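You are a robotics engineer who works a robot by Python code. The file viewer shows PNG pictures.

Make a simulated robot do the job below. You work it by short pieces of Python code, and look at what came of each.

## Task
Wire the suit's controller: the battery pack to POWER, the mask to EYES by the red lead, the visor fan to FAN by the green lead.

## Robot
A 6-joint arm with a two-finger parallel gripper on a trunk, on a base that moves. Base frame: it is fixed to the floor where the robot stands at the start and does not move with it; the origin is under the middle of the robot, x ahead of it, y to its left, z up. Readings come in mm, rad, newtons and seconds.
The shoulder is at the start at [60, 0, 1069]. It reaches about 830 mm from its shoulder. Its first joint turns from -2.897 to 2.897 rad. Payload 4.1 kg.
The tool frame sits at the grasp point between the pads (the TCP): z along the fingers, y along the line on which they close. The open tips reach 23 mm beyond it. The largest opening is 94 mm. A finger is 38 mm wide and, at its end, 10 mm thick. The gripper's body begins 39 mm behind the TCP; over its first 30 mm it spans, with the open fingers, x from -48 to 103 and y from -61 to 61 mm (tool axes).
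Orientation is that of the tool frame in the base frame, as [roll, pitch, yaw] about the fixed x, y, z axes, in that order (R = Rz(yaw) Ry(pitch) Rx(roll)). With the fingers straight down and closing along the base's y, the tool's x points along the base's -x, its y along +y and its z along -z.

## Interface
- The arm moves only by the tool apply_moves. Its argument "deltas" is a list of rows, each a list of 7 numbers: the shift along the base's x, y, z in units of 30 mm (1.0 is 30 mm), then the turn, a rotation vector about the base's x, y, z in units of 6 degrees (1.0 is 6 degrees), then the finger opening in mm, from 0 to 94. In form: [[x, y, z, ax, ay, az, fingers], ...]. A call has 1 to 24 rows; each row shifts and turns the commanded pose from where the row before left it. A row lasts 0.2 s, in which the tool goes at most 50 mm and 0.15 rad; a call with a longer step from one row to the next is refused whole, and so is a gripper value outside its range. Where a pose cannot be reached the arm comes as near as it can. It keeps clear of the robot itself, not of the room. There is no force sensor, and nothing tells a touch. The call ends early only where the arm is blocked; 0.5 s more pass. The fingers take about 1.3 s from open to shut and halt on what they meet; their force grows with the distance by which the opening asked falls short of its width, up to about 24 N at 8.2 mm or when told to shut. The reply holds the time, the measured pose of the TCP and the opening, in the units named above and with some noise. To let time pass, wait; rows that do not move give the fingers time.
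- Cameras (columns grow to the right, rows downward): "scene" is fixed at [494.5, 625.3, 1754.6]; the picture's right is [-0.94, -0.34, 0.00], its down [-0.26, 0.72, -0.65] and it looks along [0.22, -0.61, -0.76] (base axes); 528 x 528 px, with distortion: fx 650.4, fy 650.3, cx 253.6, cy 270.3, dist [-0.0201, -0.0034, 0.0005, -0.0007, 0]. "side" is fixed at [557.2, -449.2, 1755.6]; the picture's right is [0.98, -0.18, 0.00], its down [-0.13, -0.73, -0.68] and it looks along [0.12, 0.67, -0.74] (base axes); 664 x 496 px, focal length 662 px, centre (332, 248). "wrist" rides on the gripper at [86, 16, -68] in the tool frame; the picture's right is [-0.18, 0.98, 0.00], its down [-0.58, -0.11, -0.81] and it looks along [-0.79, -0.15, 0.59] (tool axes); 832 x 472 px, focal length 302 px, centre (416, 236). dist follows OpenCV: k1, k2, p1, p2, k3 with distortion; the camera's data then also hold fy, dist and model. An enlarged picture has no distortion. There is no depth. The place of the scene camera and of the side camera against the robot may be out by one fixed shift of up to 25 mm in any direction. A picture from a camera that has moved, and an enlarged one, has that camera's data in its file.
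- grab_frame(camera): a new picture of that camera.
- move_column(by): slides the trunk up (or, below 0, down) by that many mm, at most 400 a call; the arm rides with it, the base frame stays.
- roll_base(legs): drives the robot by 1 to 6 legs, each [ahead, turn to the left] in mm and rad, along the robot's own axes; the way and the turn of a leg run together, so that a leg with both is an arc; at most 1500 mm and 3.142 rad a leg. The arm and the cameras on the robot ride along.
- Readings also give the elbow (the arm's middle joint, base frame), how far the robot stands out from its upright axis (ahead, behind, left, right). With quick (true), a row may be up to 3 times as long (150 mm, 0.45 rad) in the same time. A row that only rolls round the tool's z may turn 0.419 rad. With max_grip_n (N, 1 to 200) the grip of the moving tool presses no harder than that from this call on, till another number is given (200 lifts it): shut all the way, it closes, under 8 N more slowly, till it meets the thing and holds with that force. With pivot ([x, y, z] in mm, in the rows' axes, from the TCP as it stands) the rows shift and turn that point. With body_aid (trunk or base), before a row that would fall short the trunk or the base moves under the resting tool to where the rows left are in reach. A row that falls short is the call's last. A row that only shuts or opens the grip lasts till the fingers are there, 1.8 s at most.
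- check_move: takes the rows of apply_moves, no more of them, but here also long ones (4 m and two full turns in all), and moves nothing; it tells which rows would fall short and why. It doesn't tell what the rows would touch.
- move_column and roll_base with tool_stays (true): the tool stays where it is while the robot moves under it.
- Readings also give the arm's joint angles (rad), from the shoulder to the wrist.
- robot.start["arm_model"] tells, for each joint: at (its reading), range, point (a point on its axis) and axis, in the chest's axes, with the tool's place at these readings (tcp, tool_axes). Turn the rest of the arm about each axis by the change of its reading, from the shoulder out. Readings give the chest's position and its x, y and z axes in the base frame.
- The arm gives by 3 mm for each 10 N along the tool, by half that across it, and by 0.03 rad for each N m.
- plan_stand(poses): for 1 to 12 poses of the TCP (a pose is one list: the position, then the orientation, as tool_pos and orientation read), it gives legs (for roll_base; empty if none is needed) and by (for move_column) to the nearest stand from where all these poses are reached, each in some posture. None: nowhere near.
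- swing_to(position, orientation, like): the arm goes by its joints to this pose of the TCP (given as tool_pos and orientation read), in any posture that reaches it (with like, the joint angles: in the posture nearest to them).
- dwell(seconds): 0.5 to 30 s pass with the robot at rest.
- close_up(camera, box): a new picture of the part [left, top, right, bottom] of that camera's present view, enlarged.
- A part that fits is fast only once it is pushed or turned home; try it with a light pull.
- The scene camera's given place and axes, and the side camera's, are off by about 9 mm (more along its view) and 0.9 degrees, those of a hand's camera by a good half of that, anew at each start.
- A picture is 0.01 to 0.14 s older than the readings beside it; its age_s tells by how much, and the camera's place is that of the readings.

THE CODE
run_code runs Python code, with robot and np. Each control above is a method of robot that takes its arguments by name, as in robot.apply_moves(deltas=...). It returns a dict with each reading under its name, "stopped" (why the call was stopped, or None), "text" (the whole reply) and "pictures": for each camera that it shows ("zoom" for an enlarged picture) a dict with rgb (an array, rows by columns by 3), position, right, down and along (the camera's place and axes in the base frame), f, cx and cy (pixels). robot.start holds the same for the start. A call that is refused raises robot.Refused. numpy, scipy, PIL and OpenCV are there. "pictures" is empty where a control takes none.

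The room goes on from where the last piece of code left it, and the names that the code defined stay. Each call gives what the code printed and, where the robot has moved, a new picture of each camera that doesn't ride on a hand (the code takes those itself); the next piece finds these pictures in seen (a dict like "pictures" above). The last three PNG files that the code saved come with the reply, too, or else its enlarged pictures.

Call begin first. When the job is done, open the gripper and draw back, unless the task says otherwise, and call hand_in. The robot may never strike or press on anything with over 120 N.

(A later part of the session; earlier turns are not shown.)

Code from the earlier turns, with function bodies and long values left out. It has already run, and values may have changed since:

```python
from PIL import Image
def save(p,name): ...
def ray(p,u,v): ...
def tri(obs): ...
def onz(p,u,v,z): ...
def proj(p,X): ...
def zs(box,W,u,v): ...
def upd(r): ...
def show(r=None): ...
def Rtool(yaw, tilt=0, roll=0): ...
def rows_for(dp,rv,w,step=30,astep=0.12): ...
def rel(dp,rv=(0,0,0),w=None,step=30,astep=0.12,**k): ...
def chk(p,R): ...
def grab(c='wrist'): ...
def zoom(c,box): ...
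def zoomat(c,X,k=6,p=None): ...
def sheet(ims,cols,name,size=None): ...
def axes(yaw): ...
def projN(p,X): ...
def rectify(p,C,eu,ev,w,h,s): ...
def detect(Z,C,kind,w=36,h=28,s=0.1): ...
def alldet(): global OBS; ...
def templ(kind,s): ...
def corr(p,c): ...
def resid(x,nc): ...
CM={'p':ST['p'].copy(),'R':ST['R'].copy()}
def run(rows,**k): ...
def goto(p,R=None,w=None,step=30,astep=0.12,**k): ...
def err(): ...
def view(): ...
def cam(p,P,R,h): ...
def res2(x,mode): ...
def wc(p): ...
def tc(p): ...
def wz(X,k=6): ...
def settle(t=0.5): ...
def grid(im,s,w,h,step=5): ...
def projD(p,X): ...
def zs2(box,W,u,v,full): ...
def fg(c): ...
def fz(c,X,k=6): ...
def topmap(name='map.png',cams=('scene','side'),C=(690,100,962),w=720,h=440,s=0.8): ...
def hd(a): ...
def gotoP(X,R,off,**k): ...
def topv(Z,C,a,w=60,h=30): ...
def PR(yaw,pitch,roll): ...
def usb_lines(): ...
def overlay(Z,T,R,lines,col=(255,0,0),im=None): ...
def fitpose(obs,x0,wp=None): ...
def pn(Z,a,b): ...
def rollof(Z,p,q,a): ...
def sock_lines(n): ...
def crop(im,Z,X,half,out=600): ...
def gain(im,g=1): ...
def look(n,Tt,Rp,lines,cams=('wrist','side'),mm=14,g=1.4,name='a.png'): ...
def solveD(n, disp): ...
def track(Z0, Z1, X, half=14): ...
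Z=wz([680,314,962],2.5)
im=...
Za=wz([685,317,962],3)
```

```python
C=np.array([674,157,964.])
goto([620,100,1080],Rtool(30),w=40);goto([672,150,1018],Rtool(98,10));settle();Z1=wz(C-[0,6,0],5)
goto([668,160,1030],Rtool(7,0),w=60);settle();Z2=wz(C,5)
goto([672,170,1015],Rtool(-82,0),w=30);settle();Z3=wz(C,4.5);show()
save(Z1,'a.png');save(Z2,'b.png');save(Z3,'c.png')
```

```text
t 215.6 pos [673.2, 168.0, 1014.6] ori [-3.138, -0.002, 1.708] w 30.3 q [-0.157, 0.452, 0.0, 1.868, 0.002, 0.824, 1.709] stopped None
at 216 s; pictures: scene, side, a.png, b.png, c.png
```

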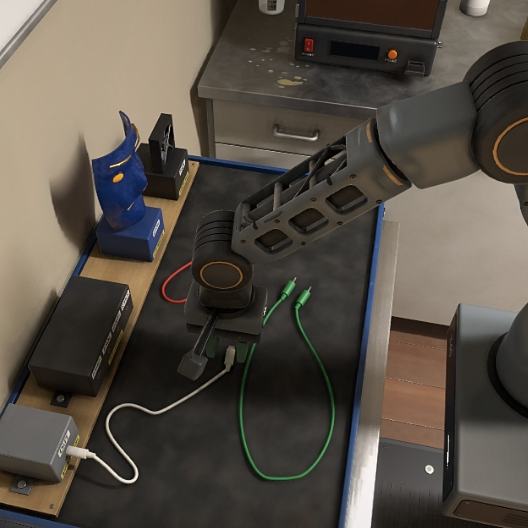

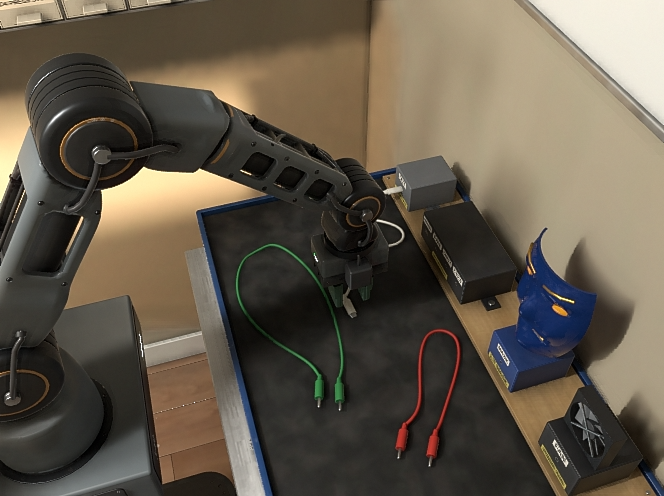

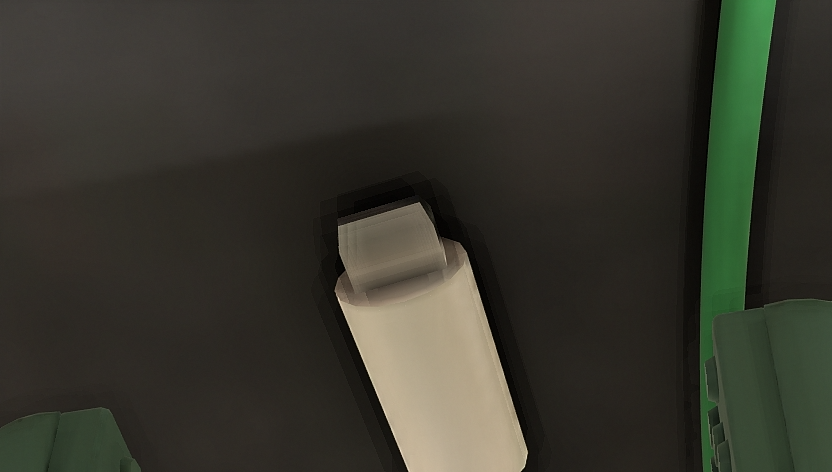

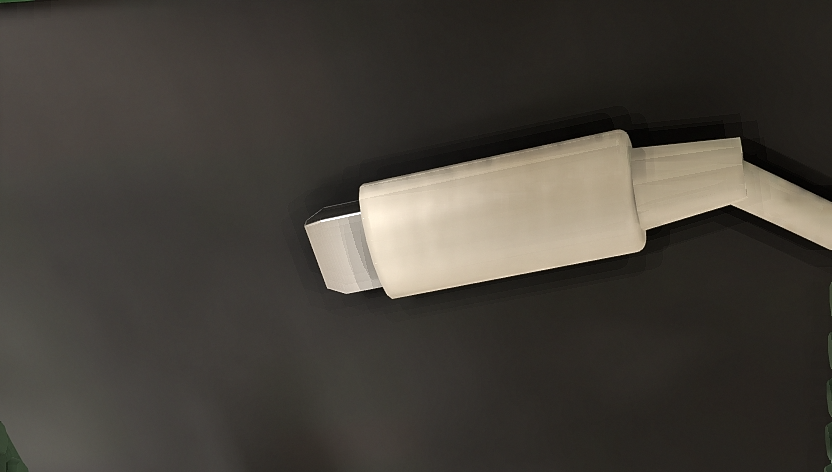

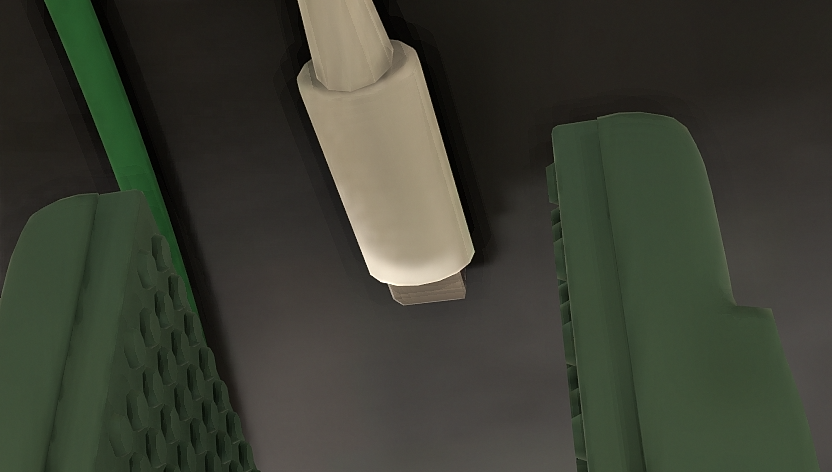

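```python
ns=[pn(Z1,(338,300),(406,466)),pn(Z1,(468,258),(526,448)),pn(Z2,(368,183),(615,129)),pn(Z2,(398,298),(636,251)),pn(Z3,(299,86),(368,270)),pn(Z3,(417,56),(473,248))]
a=np.linalg.svd(np.array(ns))[2][-1];a*=np.sign(a@hd(-80));y1=np.degrees(np.arctan2(a[1],a[0]));print(y1,np.degrees(np.arcsin(a[2])),np.degrees(np.array(ns)@a))
print(rollof(Z1,(339,226),(420,203),a),rollof(Z3,(403,305),(464,298),a),rollof(Z2,(305,226),(327,288),a))
X,e=tri([(Z1,379.5,214.5),(Z2,316,257),(Z3,433.5,301.5)]);print(X,e)
print(tri([(Z1,339,226),(Z2,327,288),(Z3,464,298)]),tri([(Z1,420,203),(Z2,305,226),(Z3,403,305)]))
def usb_lines():
    t=np.linspace(0,2*np.pi,25);Ls=[]
    for x in(-6.8,-32.2): Ls.append(np.c_[np.full(25,x),6.1*np.cos(t),3.7*np.sin(t)])
    for x,a,b in((0,3.55,.45),(-2,4.15,1.25),(-6.8,4.15,1.25)): Ls.append(np.array([[x,a,b],[x,-a,b],[x,-a,-b],[x,a,-b],[x,a,b]]))
    for sa in(-1,1):
        Ls.append(np.array([[-6.8,6.1*sa,0],[-32.2,6.1*sa,0]]))
        for sb in(-1,1): Ls.append(np.array([[0,3.55*sa,.45*sb],[-2,4.15*sa,1.25*sb],[-6.8,4.15*sa,1.25*sb]]))
    return Ls
T1=X-[0,0,.45]
sheet([overlay(Z,T1,PR(y1,0,0),usb_lines()) for Z in(Z1,Z2,Z3)],2,'a.png')
```

```text
-77.75497432385934 -3.290155112066159 [ 0.2   0.22 -0.11 -0.11 -0.1   0.33]
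4.529620652454767 5.816432479216749 6.90453319368944
[676.09 147.27 964.43] [1.05, 0.75, 0.62]
(array([679.55, 147.96, 964.77]), [1.05, 0.72, 0.66]) (array([672.64, 146.59, 964.13]), [1.03, 0.73, 0.64])
at 216 s; pictures: a.png
```

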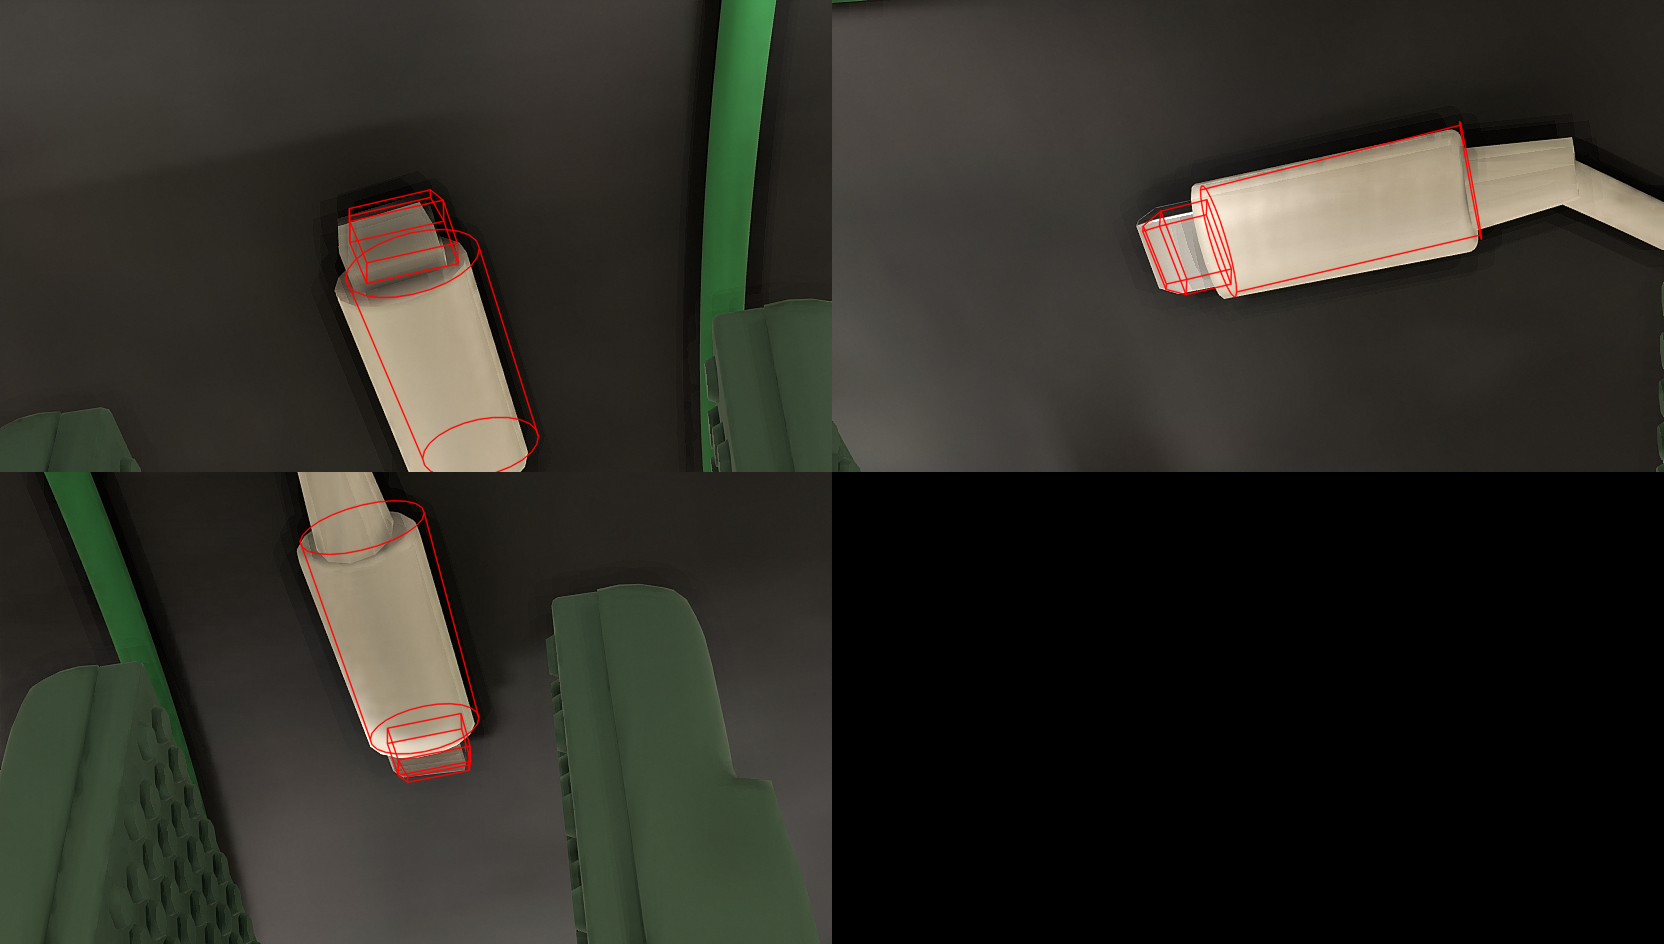

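```python
G=T1-28*hd(y1)
goto([G[0],G[1],1005],Rtool(y1),w=20);goto([G[0],G[1],992],step=8);goto([G[0],G[1],984.6],step=3);settle();show();print(err())
Z=wz(G+[0,0,1],4);Image.fromarray(overlay(Z,T1,PR(y1,-3.3,5.5),usb_lines())).save('a.png')
```

```text
t 218.5 pos [671.6, 172.3, 984.8] ori [3.14, -0.004, 1.787] w 20.1 q [-0.169, 0.508, 0.0, 1.885, 0.005, 0.749, 1.641] stopped None
(array([ 1.45, -2.33,  0.2 ]), array([ 0.24, -0.04,  0.14]))
at 219 s; pictures: scene, side, a.png
```

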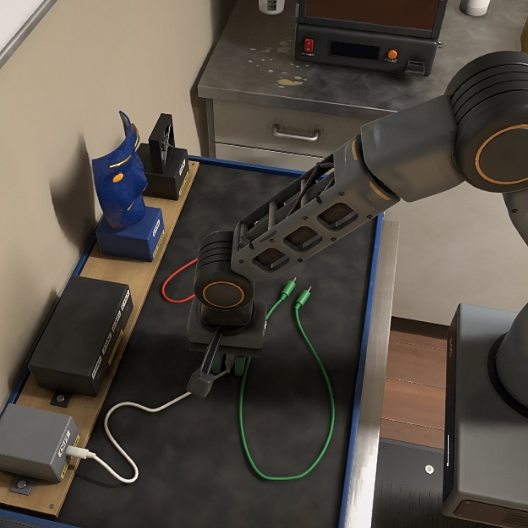

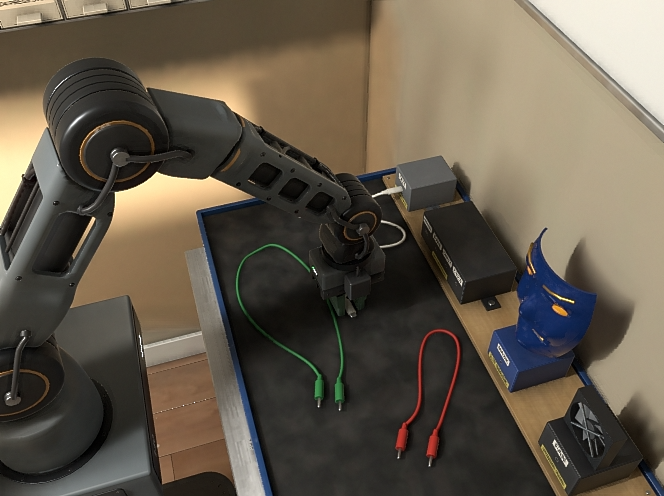

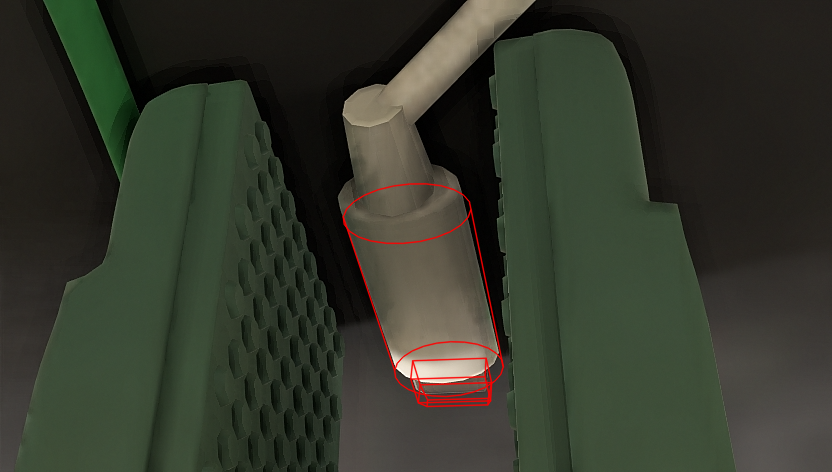

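```python
rel(-1.8*hd(y1)+[0,0,-0.4]);settle();print(err())
Za=wz(G+[0,0,1],4)
rel([0,0,0],w=0,max_grip_n=7);settle();show()
rel([0,0,0],w=0,max_grip_n=22);settle();show()
rel([3,3,30],step=8);settle();show()
Zb=wz(CM['p']+[0,0,-20],4)
Tt=np.array([-28.2,0,20.5]);Rp=np.diag([-1.,1,-1])@PR(0,-3.3,5.5)
sheet([overlay(Za,T1,PR(y1,-3.3,5.5),usb_lines()),overlay(Zb,CM['p']+CM['R']@Tt,CM['R']@Rp,usb_lines())],1,'a.png')
T=CM['p']+CM['R']@Tt;Zs=fz('side',T);q=crop(Zs['rgb'],Zs,T,70,520);sheet([q['rgb'],overlay(q,T,CM['R']@Rp,usb_lines())],2,'b.png')
```

```text
(array([ 1.84, -3.99,  0.4 ]), array([ 0.27, -0.15,  0.14]))
t 221.5 pos [672.7, 174.6, 985.2] ori [3.138, -0.003, 1.78] w 7.4 q [-0.171, 0.51, 0.0, 1.88, 0.005, 0.747, 1.651] stopped None
t 222.3 pos [672.7, 174.6, 985.2] ori [3.138, -0.003, 1.78] w 7.4 q [-0.171, 0.51, 0.0, 1.88, 0.005, 0.747, 1.651] stopped None
t 224.2 pos [675.1, 176.8, 1012.9] ori [-3.138, 0.002, 1.782] w 7.5 q [-0.178, 0.466, 0.0, 1.848, 0.0, 0.831, 1.66] stopped None
at 224 s; pictures: scene, side, a.png, b.png
```

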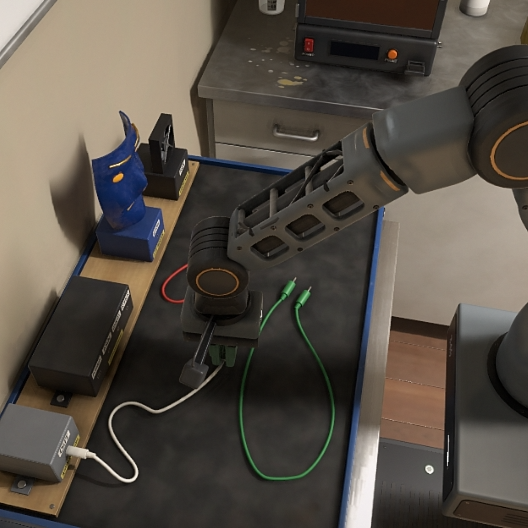

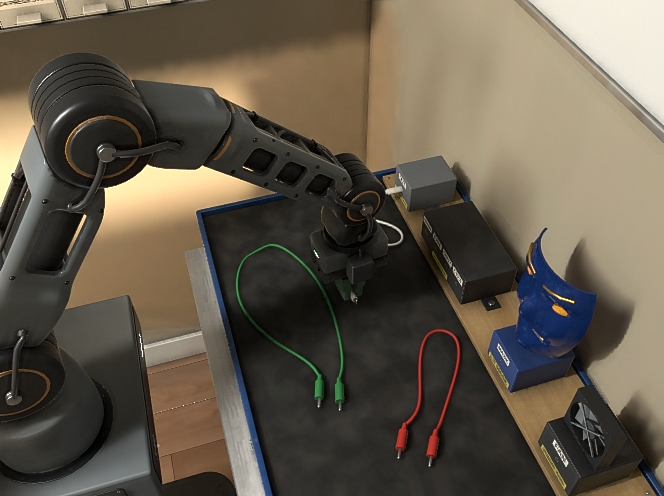

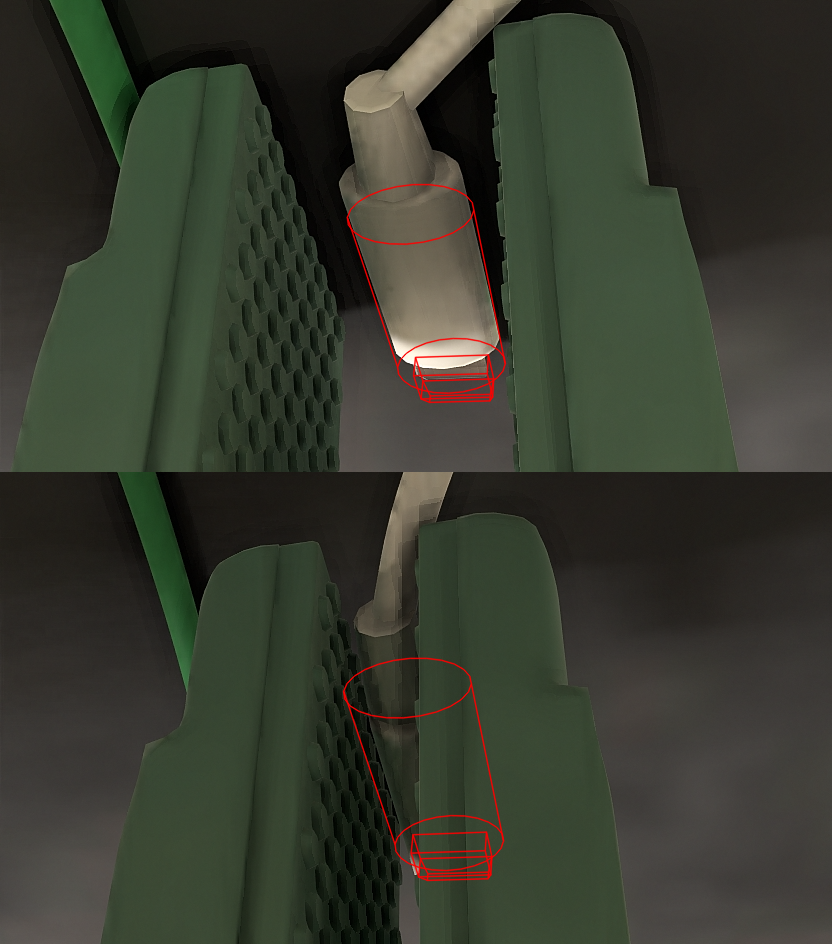

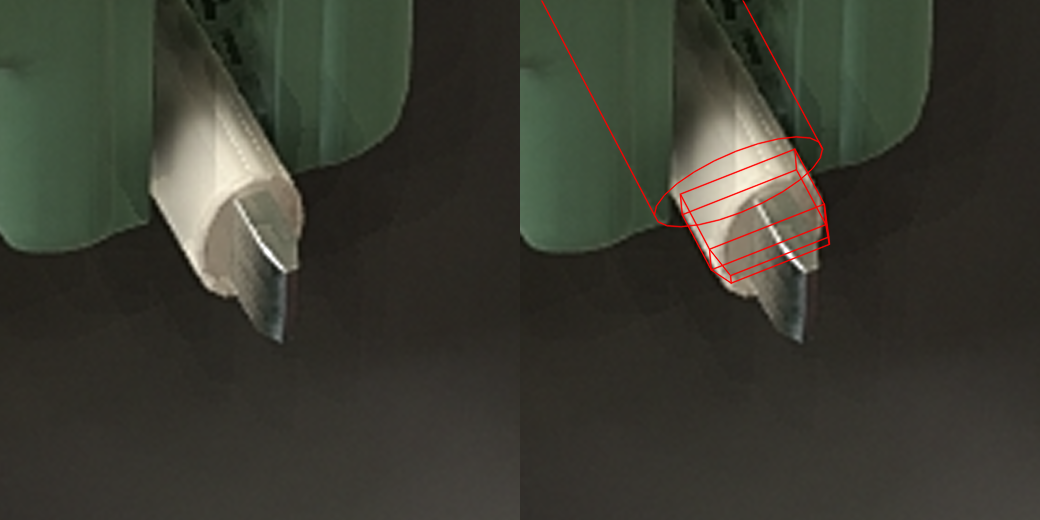

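```python
goto([690,160,1012],Rtool(-92),step=10);goto([708,143,1000],Rtool(-99),step=8);goto([707,138,986.5],step=4);settle()
rel([0,0,0],w=24);settle();show()
Za=wz(CM['p']+[0,0,-20],4);save(Za,'a.png')
rel([0,0,28],step=10);settle();Zb=wz([707,138,964],4);save(Zb,'b.png')
```

```text
t 229.4 pos [706.7, 134.0, 986.3] ori [-3.141, -0.006, 1.415] w 24.0 q [-0.068, 0.571, 0.0, 1.772, 0.009, 0.796, 1.908] stopped None
at 231 s; pictures: scene, side, a.png, b.png
```

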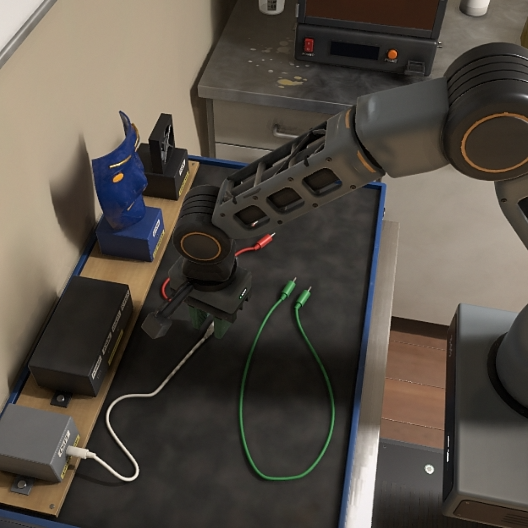

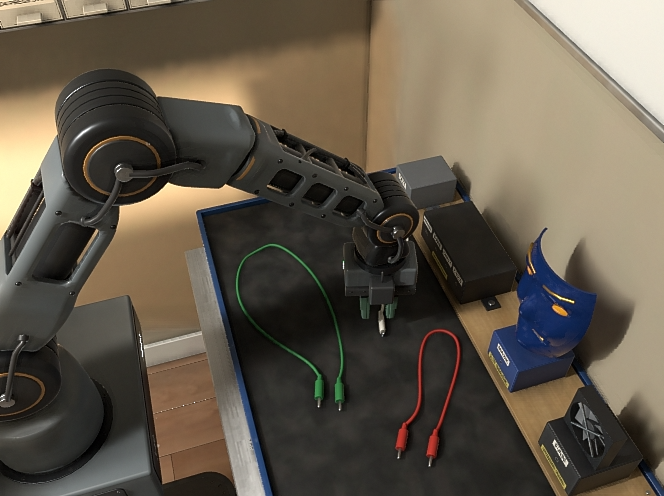

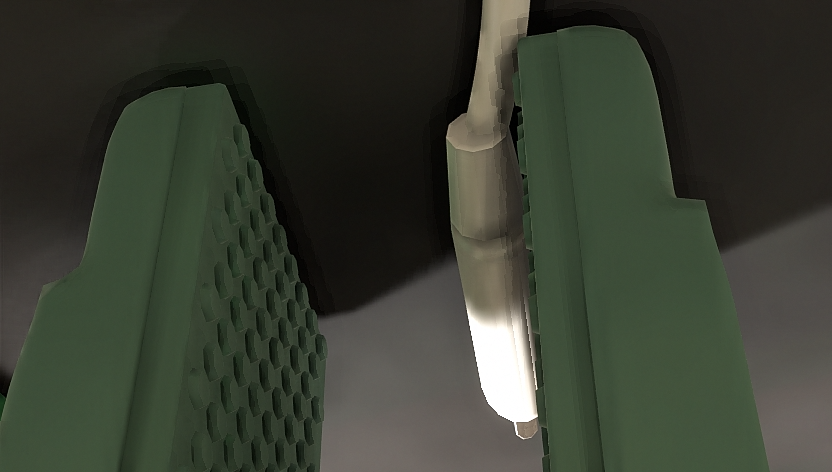

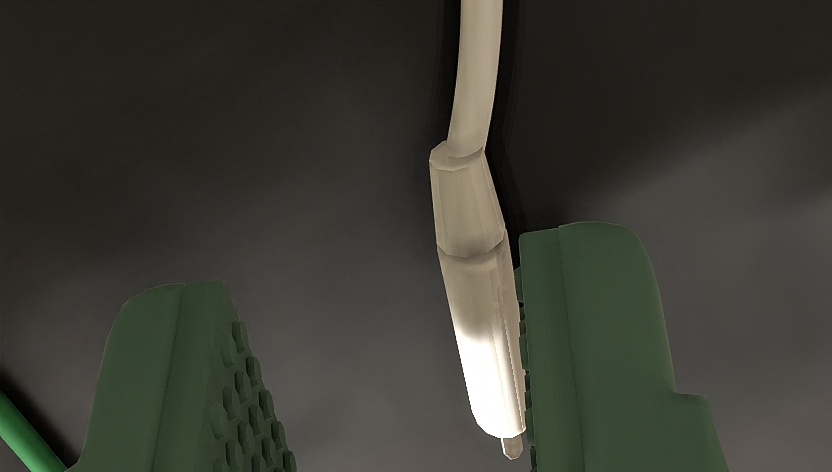

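```python
C=np.array([714,128,966.])
goto([705,135,1035],Rtool(-10,0),w=60);settle();Z2=wz(C,5)
goto([712,120,1020],Rtool(80,10),w=50);settle();Z1=wz(C-[0,10,0],5)
save(Z1,'a.png');save(Z2,'b.png');topmap(cams=('scene',))
```

```text
at 238 s; pictures: scene, side, a.png, b.png, map.png
```

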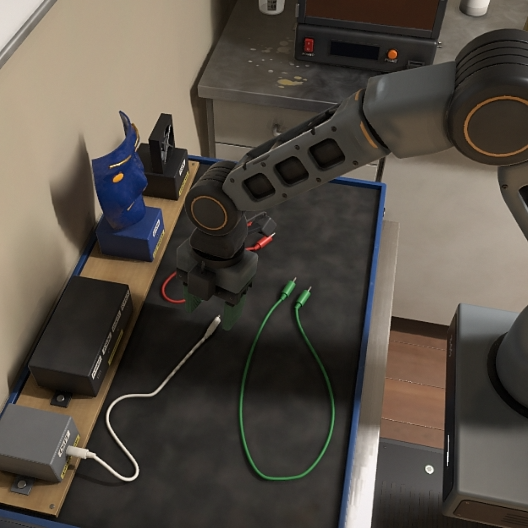

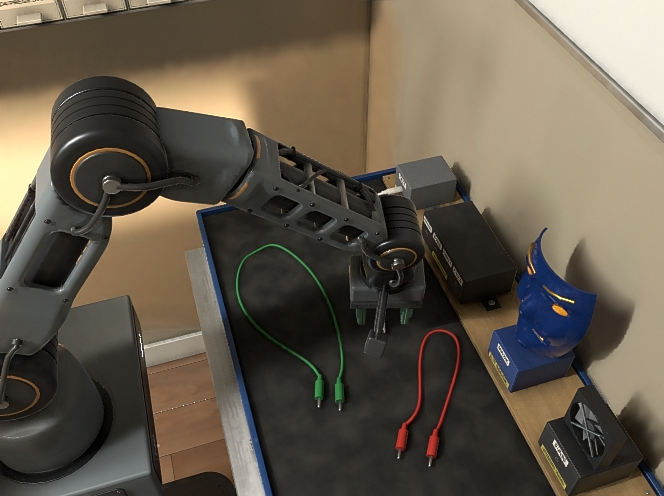

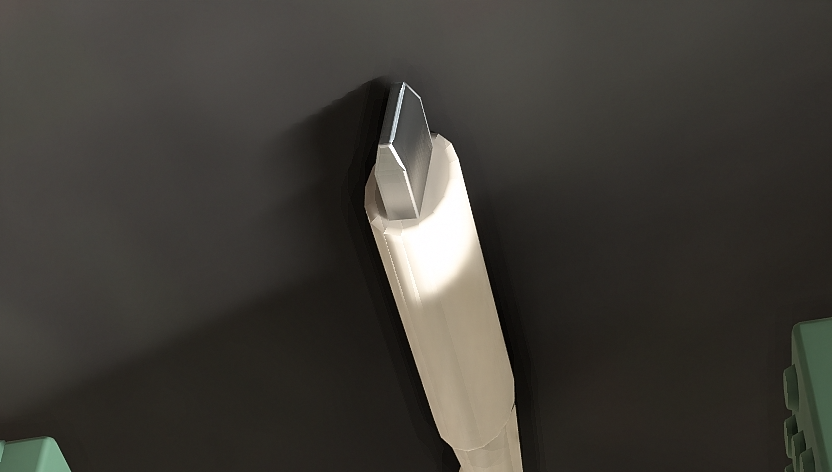

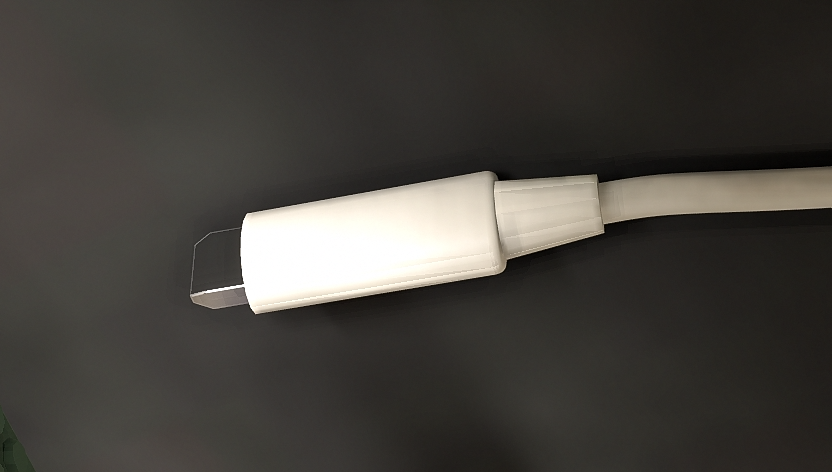

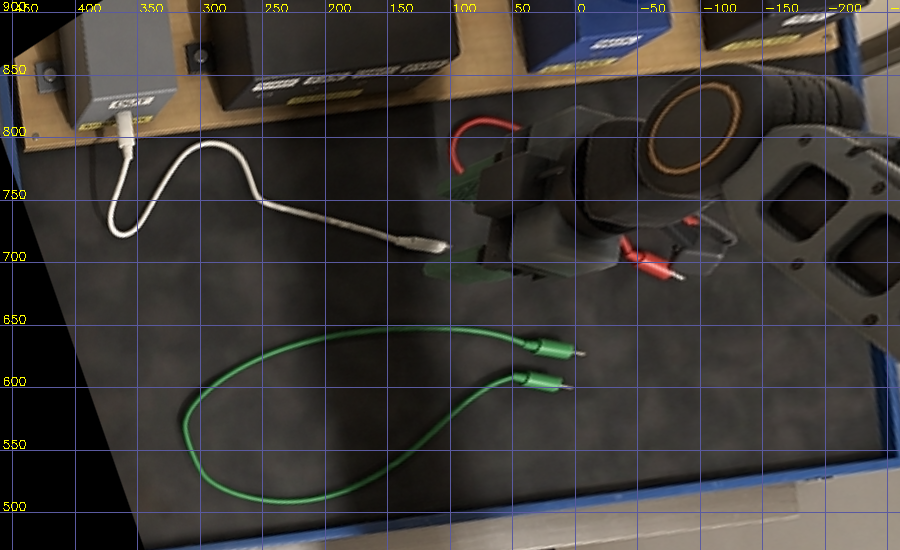

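```python
ns=[pn(Z1,(368,218),(440,436)),pn(Z1,(458,160),(514,378)),pn(Z2,(250,212),(484,172)),pn(Z2,(260,313),(496,274))]
a=np.linalg.svd(np.array(ns))[2][-1];a*=np.sign(a@hd(-90));y1=np.degrees(np.arctan2(a[1],a[0]));print(y1,np.degrees(np.arcsin(a[2])),np.degrees(np.array(ns)@a))
print('roll',rollof(Z1,(388,144),(403,83),a))
Xa,e=tri([(Z1,384,145),(Z2,191,298)]);Xb,e2=tri([(Z1,399,82),(Z2,196,243)]);print(Xa,e,Xb,e2)
T1=(Xa+Xb)/2;print(T1)
```

```text
-97.97026010814618 -1.6784963794172758 [ 0.01 -0.03  0.21 -0.18]
roll 79.84155821836978
[710.93 104.82 970.49] [0.75, 0.75] [709.72 105.31 963.18] [0.87, 0.87]
[710.33 105.06 966.83]
at 238 s; pictures: none, as the robot has not moved
```

```python
e=hd(y1+90);B=T1-19.5*hd(y1);p0=B+e*(1.5-4);p0[2]=0
goto(p0+[0,0,1012],Rtool(y1+180),w=0);rel([0,0,0],w=0);goto(p0+[0,0,999],step=5);settle();Za=wz(B,5)
hh=lambda s:np.sqrt((6.1*np.cos(s))**2+(3.7*np.sin(s))**2)
goto(p0+[0,0,984.4+2*hh(np.radians(10))-.9],step=1.5);settle();Zb=wz(B,5);print(err())
rows=[];s=np.radians(10);ds=np.radians(7.5)
for i in range(10):
    d=e*2*hh(s+ds/2)*ds+np.array([0,0,2*(hh(s+ds)-hh(s))]);rows.append(list(d/30)+[0,0,0,0]);s+=ds
run(rows);settle();Zc=wz(B,5);print(err())
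rel([0,0,25],step=5);settle();Zd=wz(B,5)
sheet([Z['rgb'] for Z in(Za,Zb,Zc,Zd)],2,'a.png')
```

```text
(array([ 1.05, -2.62, -0.88]), array([ 0.1 , -0.11,  0.17]))
(array([ 1.41, -2.84,  0.65]), array([ 0.1 , -0.11,  0.17]))
at 247 s; pictures: scene, side, a.png
```

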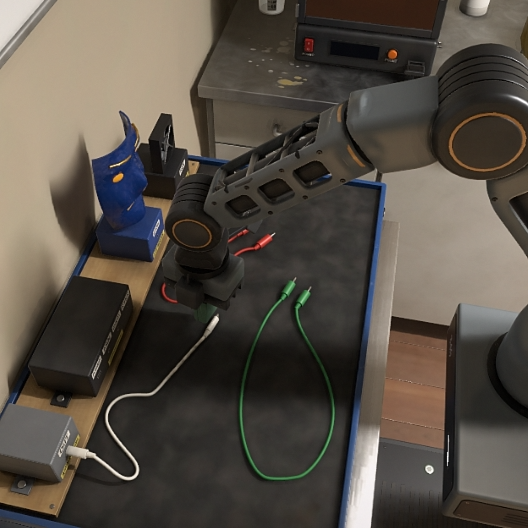

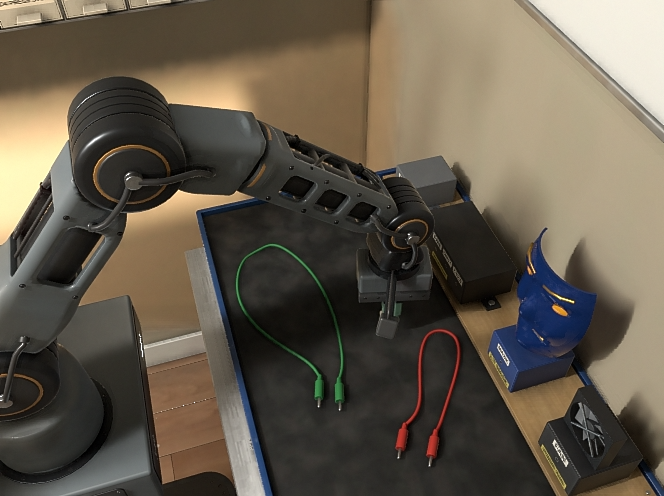

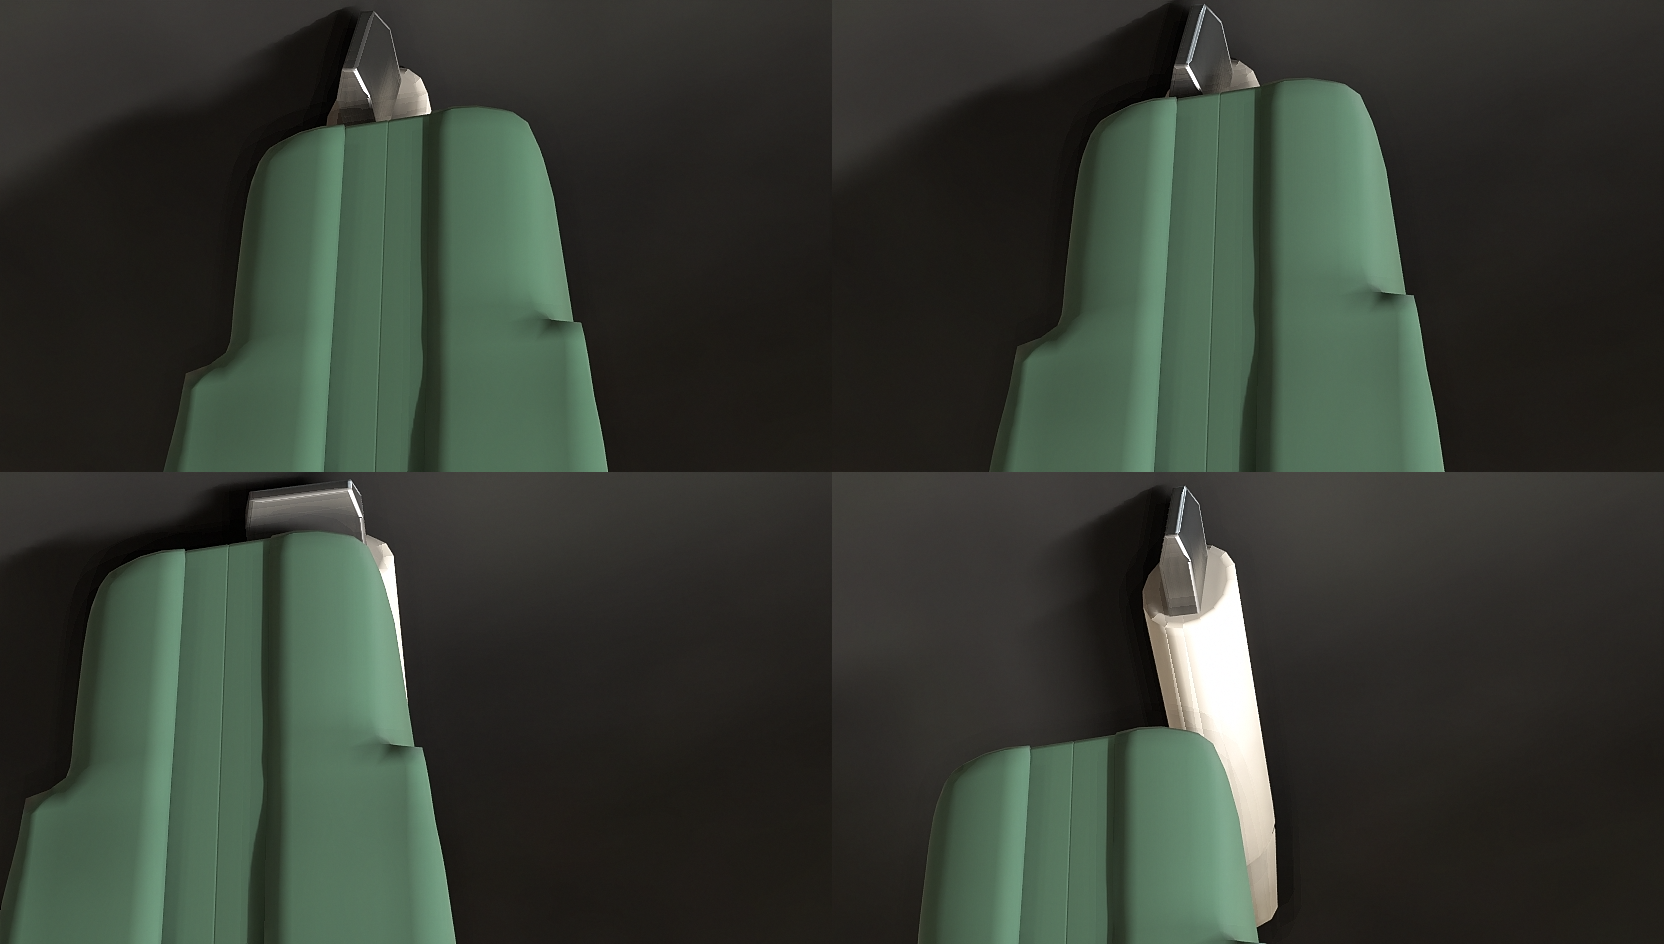

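```python
Zd_=Zd
Xa2=onz(Zd,1170-832,535-472,Xa[2]);Xb2=onz(Zd,1184-832,487-472,Xb[2]);print(Xa2,Xb2)
T1=(Xa2+Xb2)/2;B=T1-19.5*hd(y1)
def fingerroll(B,e,s0,s1,lead=4,press=.9):
    # e: direction in which the top is rolled; s0: present lean toward e (deg)
    p0=np.array(B)+e*(6.1*np.sin(np.radians(s0))-lead);p0[2]=0
    goto(p0+[0,0,1003],step=8);goto(p0+[0,0,984.4+2*hh(np.radians(s0))-press],step=2);settle()
    rows=[];s=np.radians(s0);n=12;ds=np.radians(s1-s0)/n
    for i in range(n):
        d=e*2*hh(s+ds/2)*ds+np.array([0,0,2*(hh(s+ds)-hh(s))]);rows.append(list(d/30)+[0,0,0,0]);s+=ds
    run(rows);settle();Zc=wz(B,4)
    rel([0,0,6],step=1);rel([0,0,22],step=6);settle();Zd=wz(B,4);return Zc,Zd
Zc,Zd=fingerroll(B,-e,-8,92,lead=5)
sheet([Z['rgb'] for Z in(Zc,Zd)],2,'a.png')
```

```text
[714.16 104.63 970.49] [713.03 105.14 963.18]
at 256 s; pictures: scene, side, a.png
```

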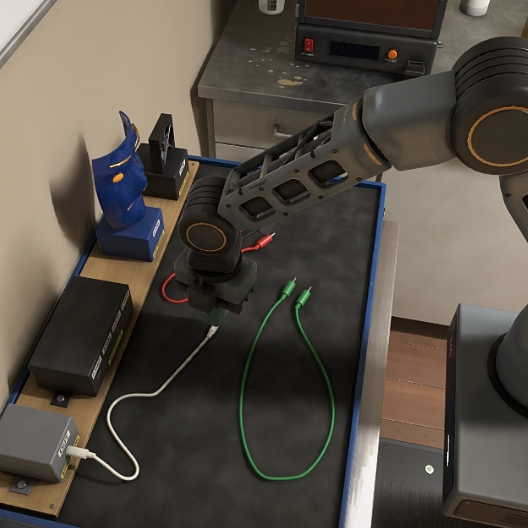

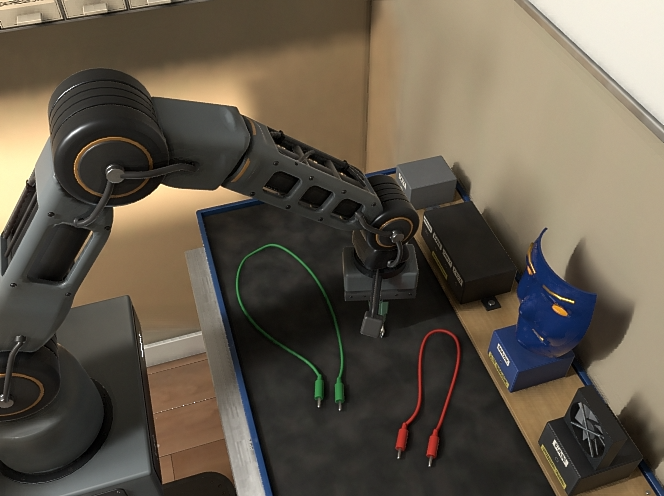

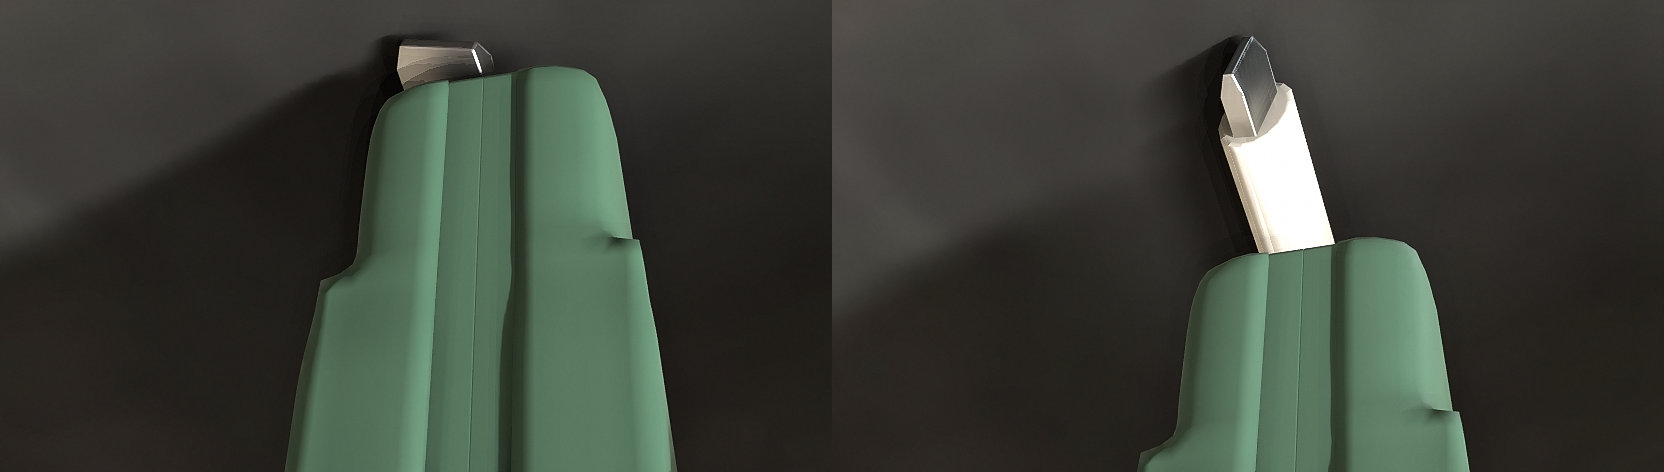

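```python
Xa2=onz(Zd,1228-832,73,970.0);Xb2=onz(Zd,1251-832,37,963.3);T1=(Xa2+Xb2)/2;print(Xa2,Xb2)
G=T1-22*hd(y1)
goto([G[0],G[1],1015],w=26);settle();Z=wz(G,4)
goto([G[0],G[1],986],step=6);settle();Za=wz(G,4);rel([0,0,0],w=0,max_grip_n=12);settle();show()
rel([0,-5,25],step=8);goto([697,90,1012],step=8);goto([686,55,1005],Rtool(80),step=8);settle()
sheet([Z['rgb'],Za['rgb']],2,'a.png');topmap()
```

```text
[710.11 103.77 970.  ] [708.26 104.32 963.3 ]
t 261.1 pos [713.4, 122.7, 985.0] ori [-3.14, 0.002, -1.707] w 7.3 q [-0.044, 0.581, 0.0, 1.758, 0.002, 0.801, -1.272] stopped None
at 266 s; pictures: scene, side, a.png, map.png
```

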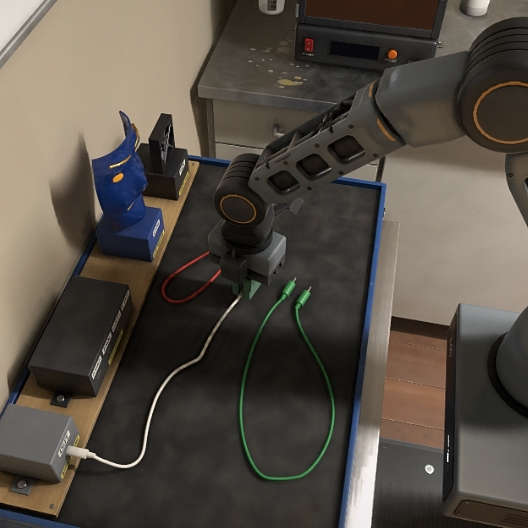

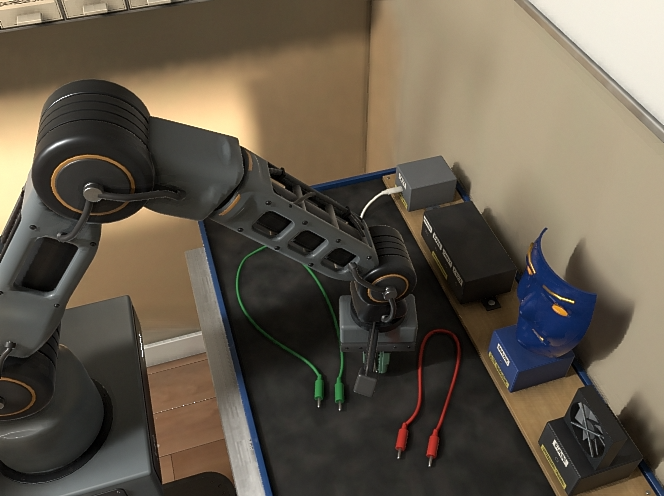

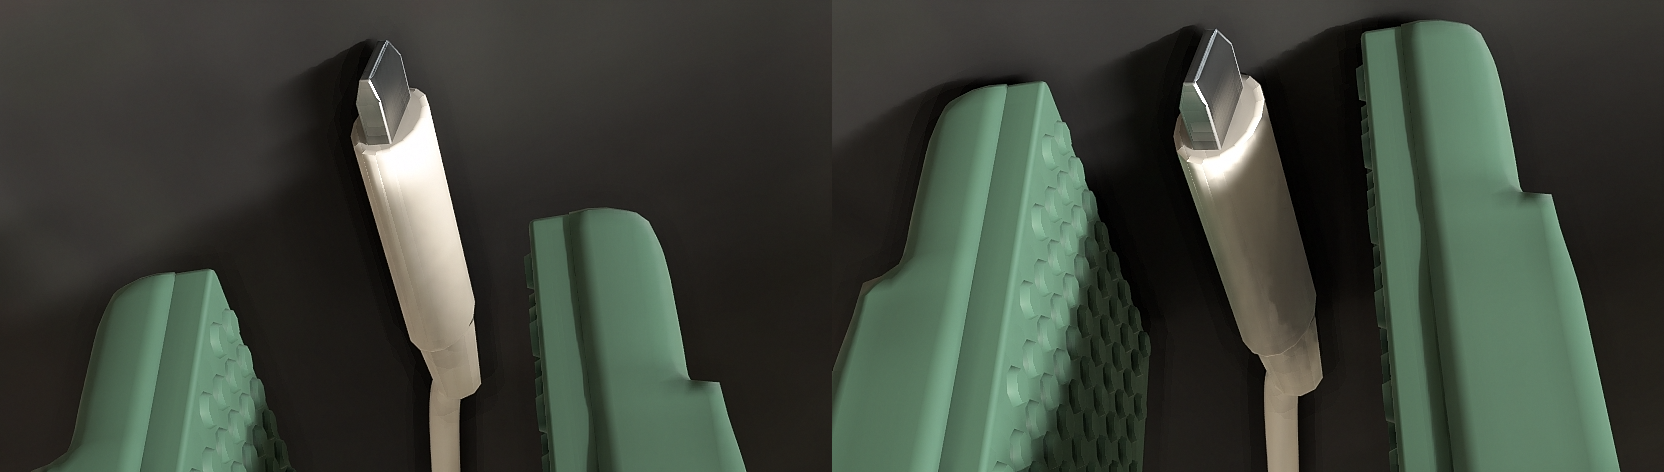

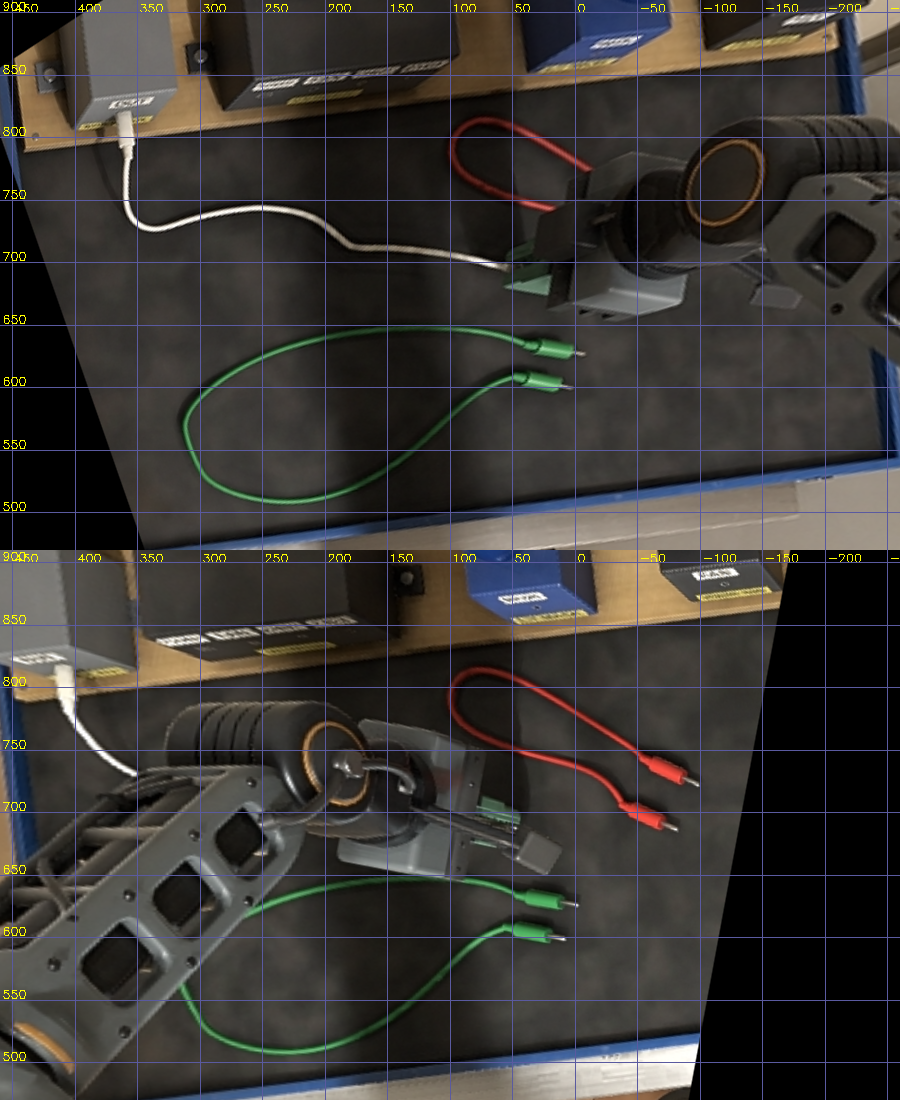

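```python
goto([686,52,987],step=5);settle();rel([0,0,0],w=36);settle();Za=wz(CM['p']-[0,0,20],3.5)
rel([0,0,28],step=8);settle();Zb=wz([686,52,965],3.5);show()
sheet([Za['rgb'],Zb['rgb']],2,'a.png');topmap(cams=('scene',))
```

```text
t 270.3 pos [686.3, 49.0, 1014.7] ori [-3.136, -0.002, -1.744] w 35.9 q [0.112, 0.443, 0.0, 1.885, -0.003, 0.81, -1.386] stopped None
at 270 s; pictures: scene, side, a.png, map.png
```

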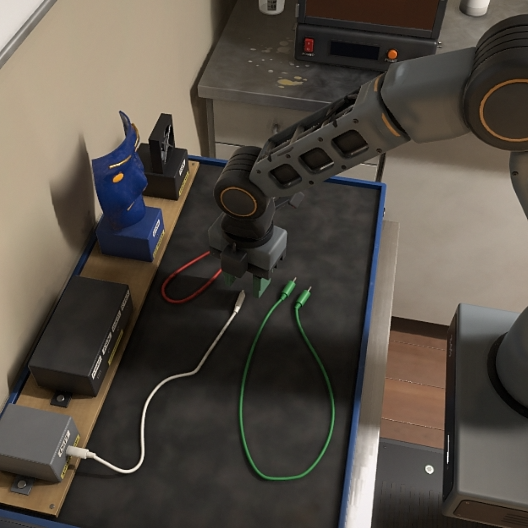

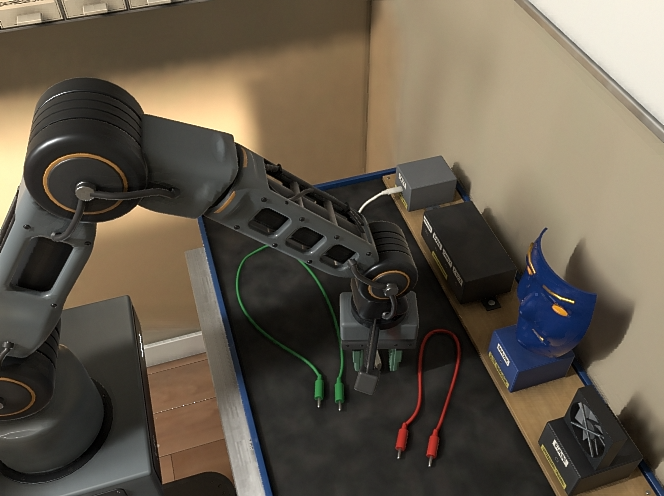

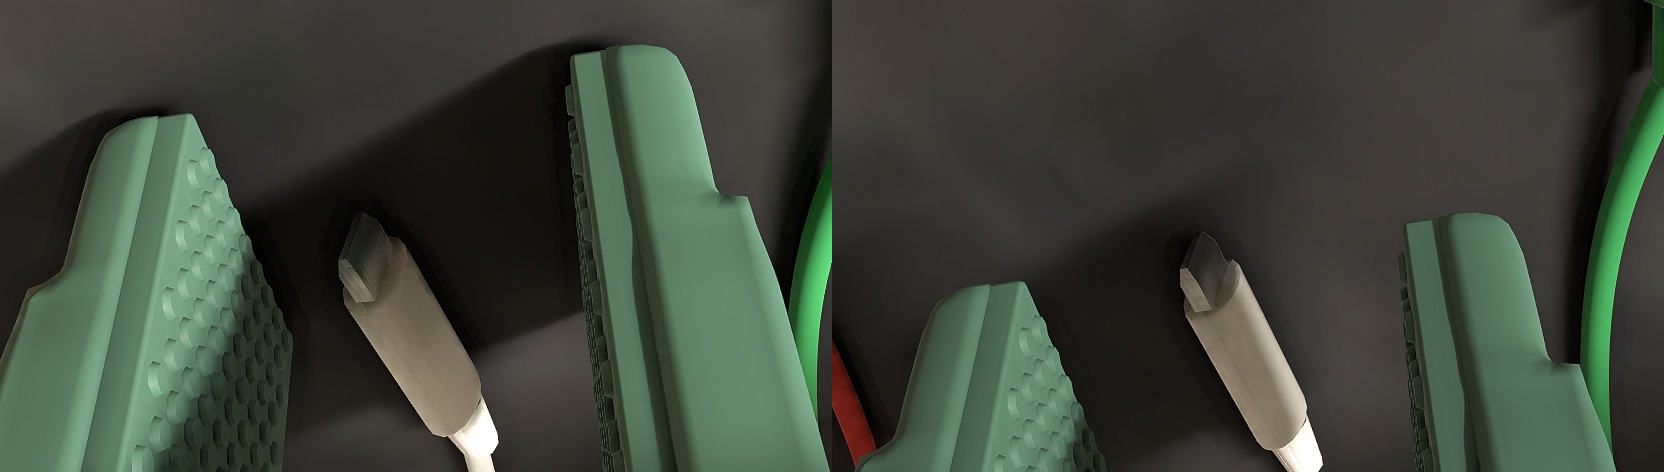

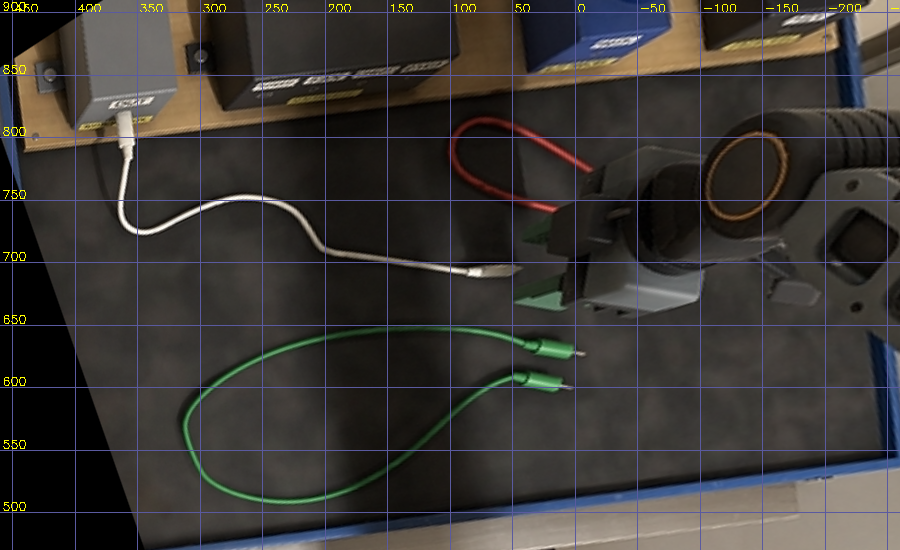

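```python
C=np.array([692,66,966.])
Z1=wz(C-[0,8,0],5)
goto([688,70,1035],Rtool(0,0),w=60);settle();Z2=wz(C,5)
goto([690,75,1015],Rtool(-88,0),w=30);settle();Z3=wz(C,4.5);show()
save(Z1,'a.png');save(Z2,'b.png');save(Z3,'c.png')
```

```text
t 277.2 pos [691.3, 71.9, 1016.0] ori [-3.138, -0.002, 1.605] w 29.8 q [0.063, 0.459, 0.0, 1.855, 0.002, 0.833, 1.592] stopped None
at 277 s; pictures: scene, side, a.png, b.png, c.png
```

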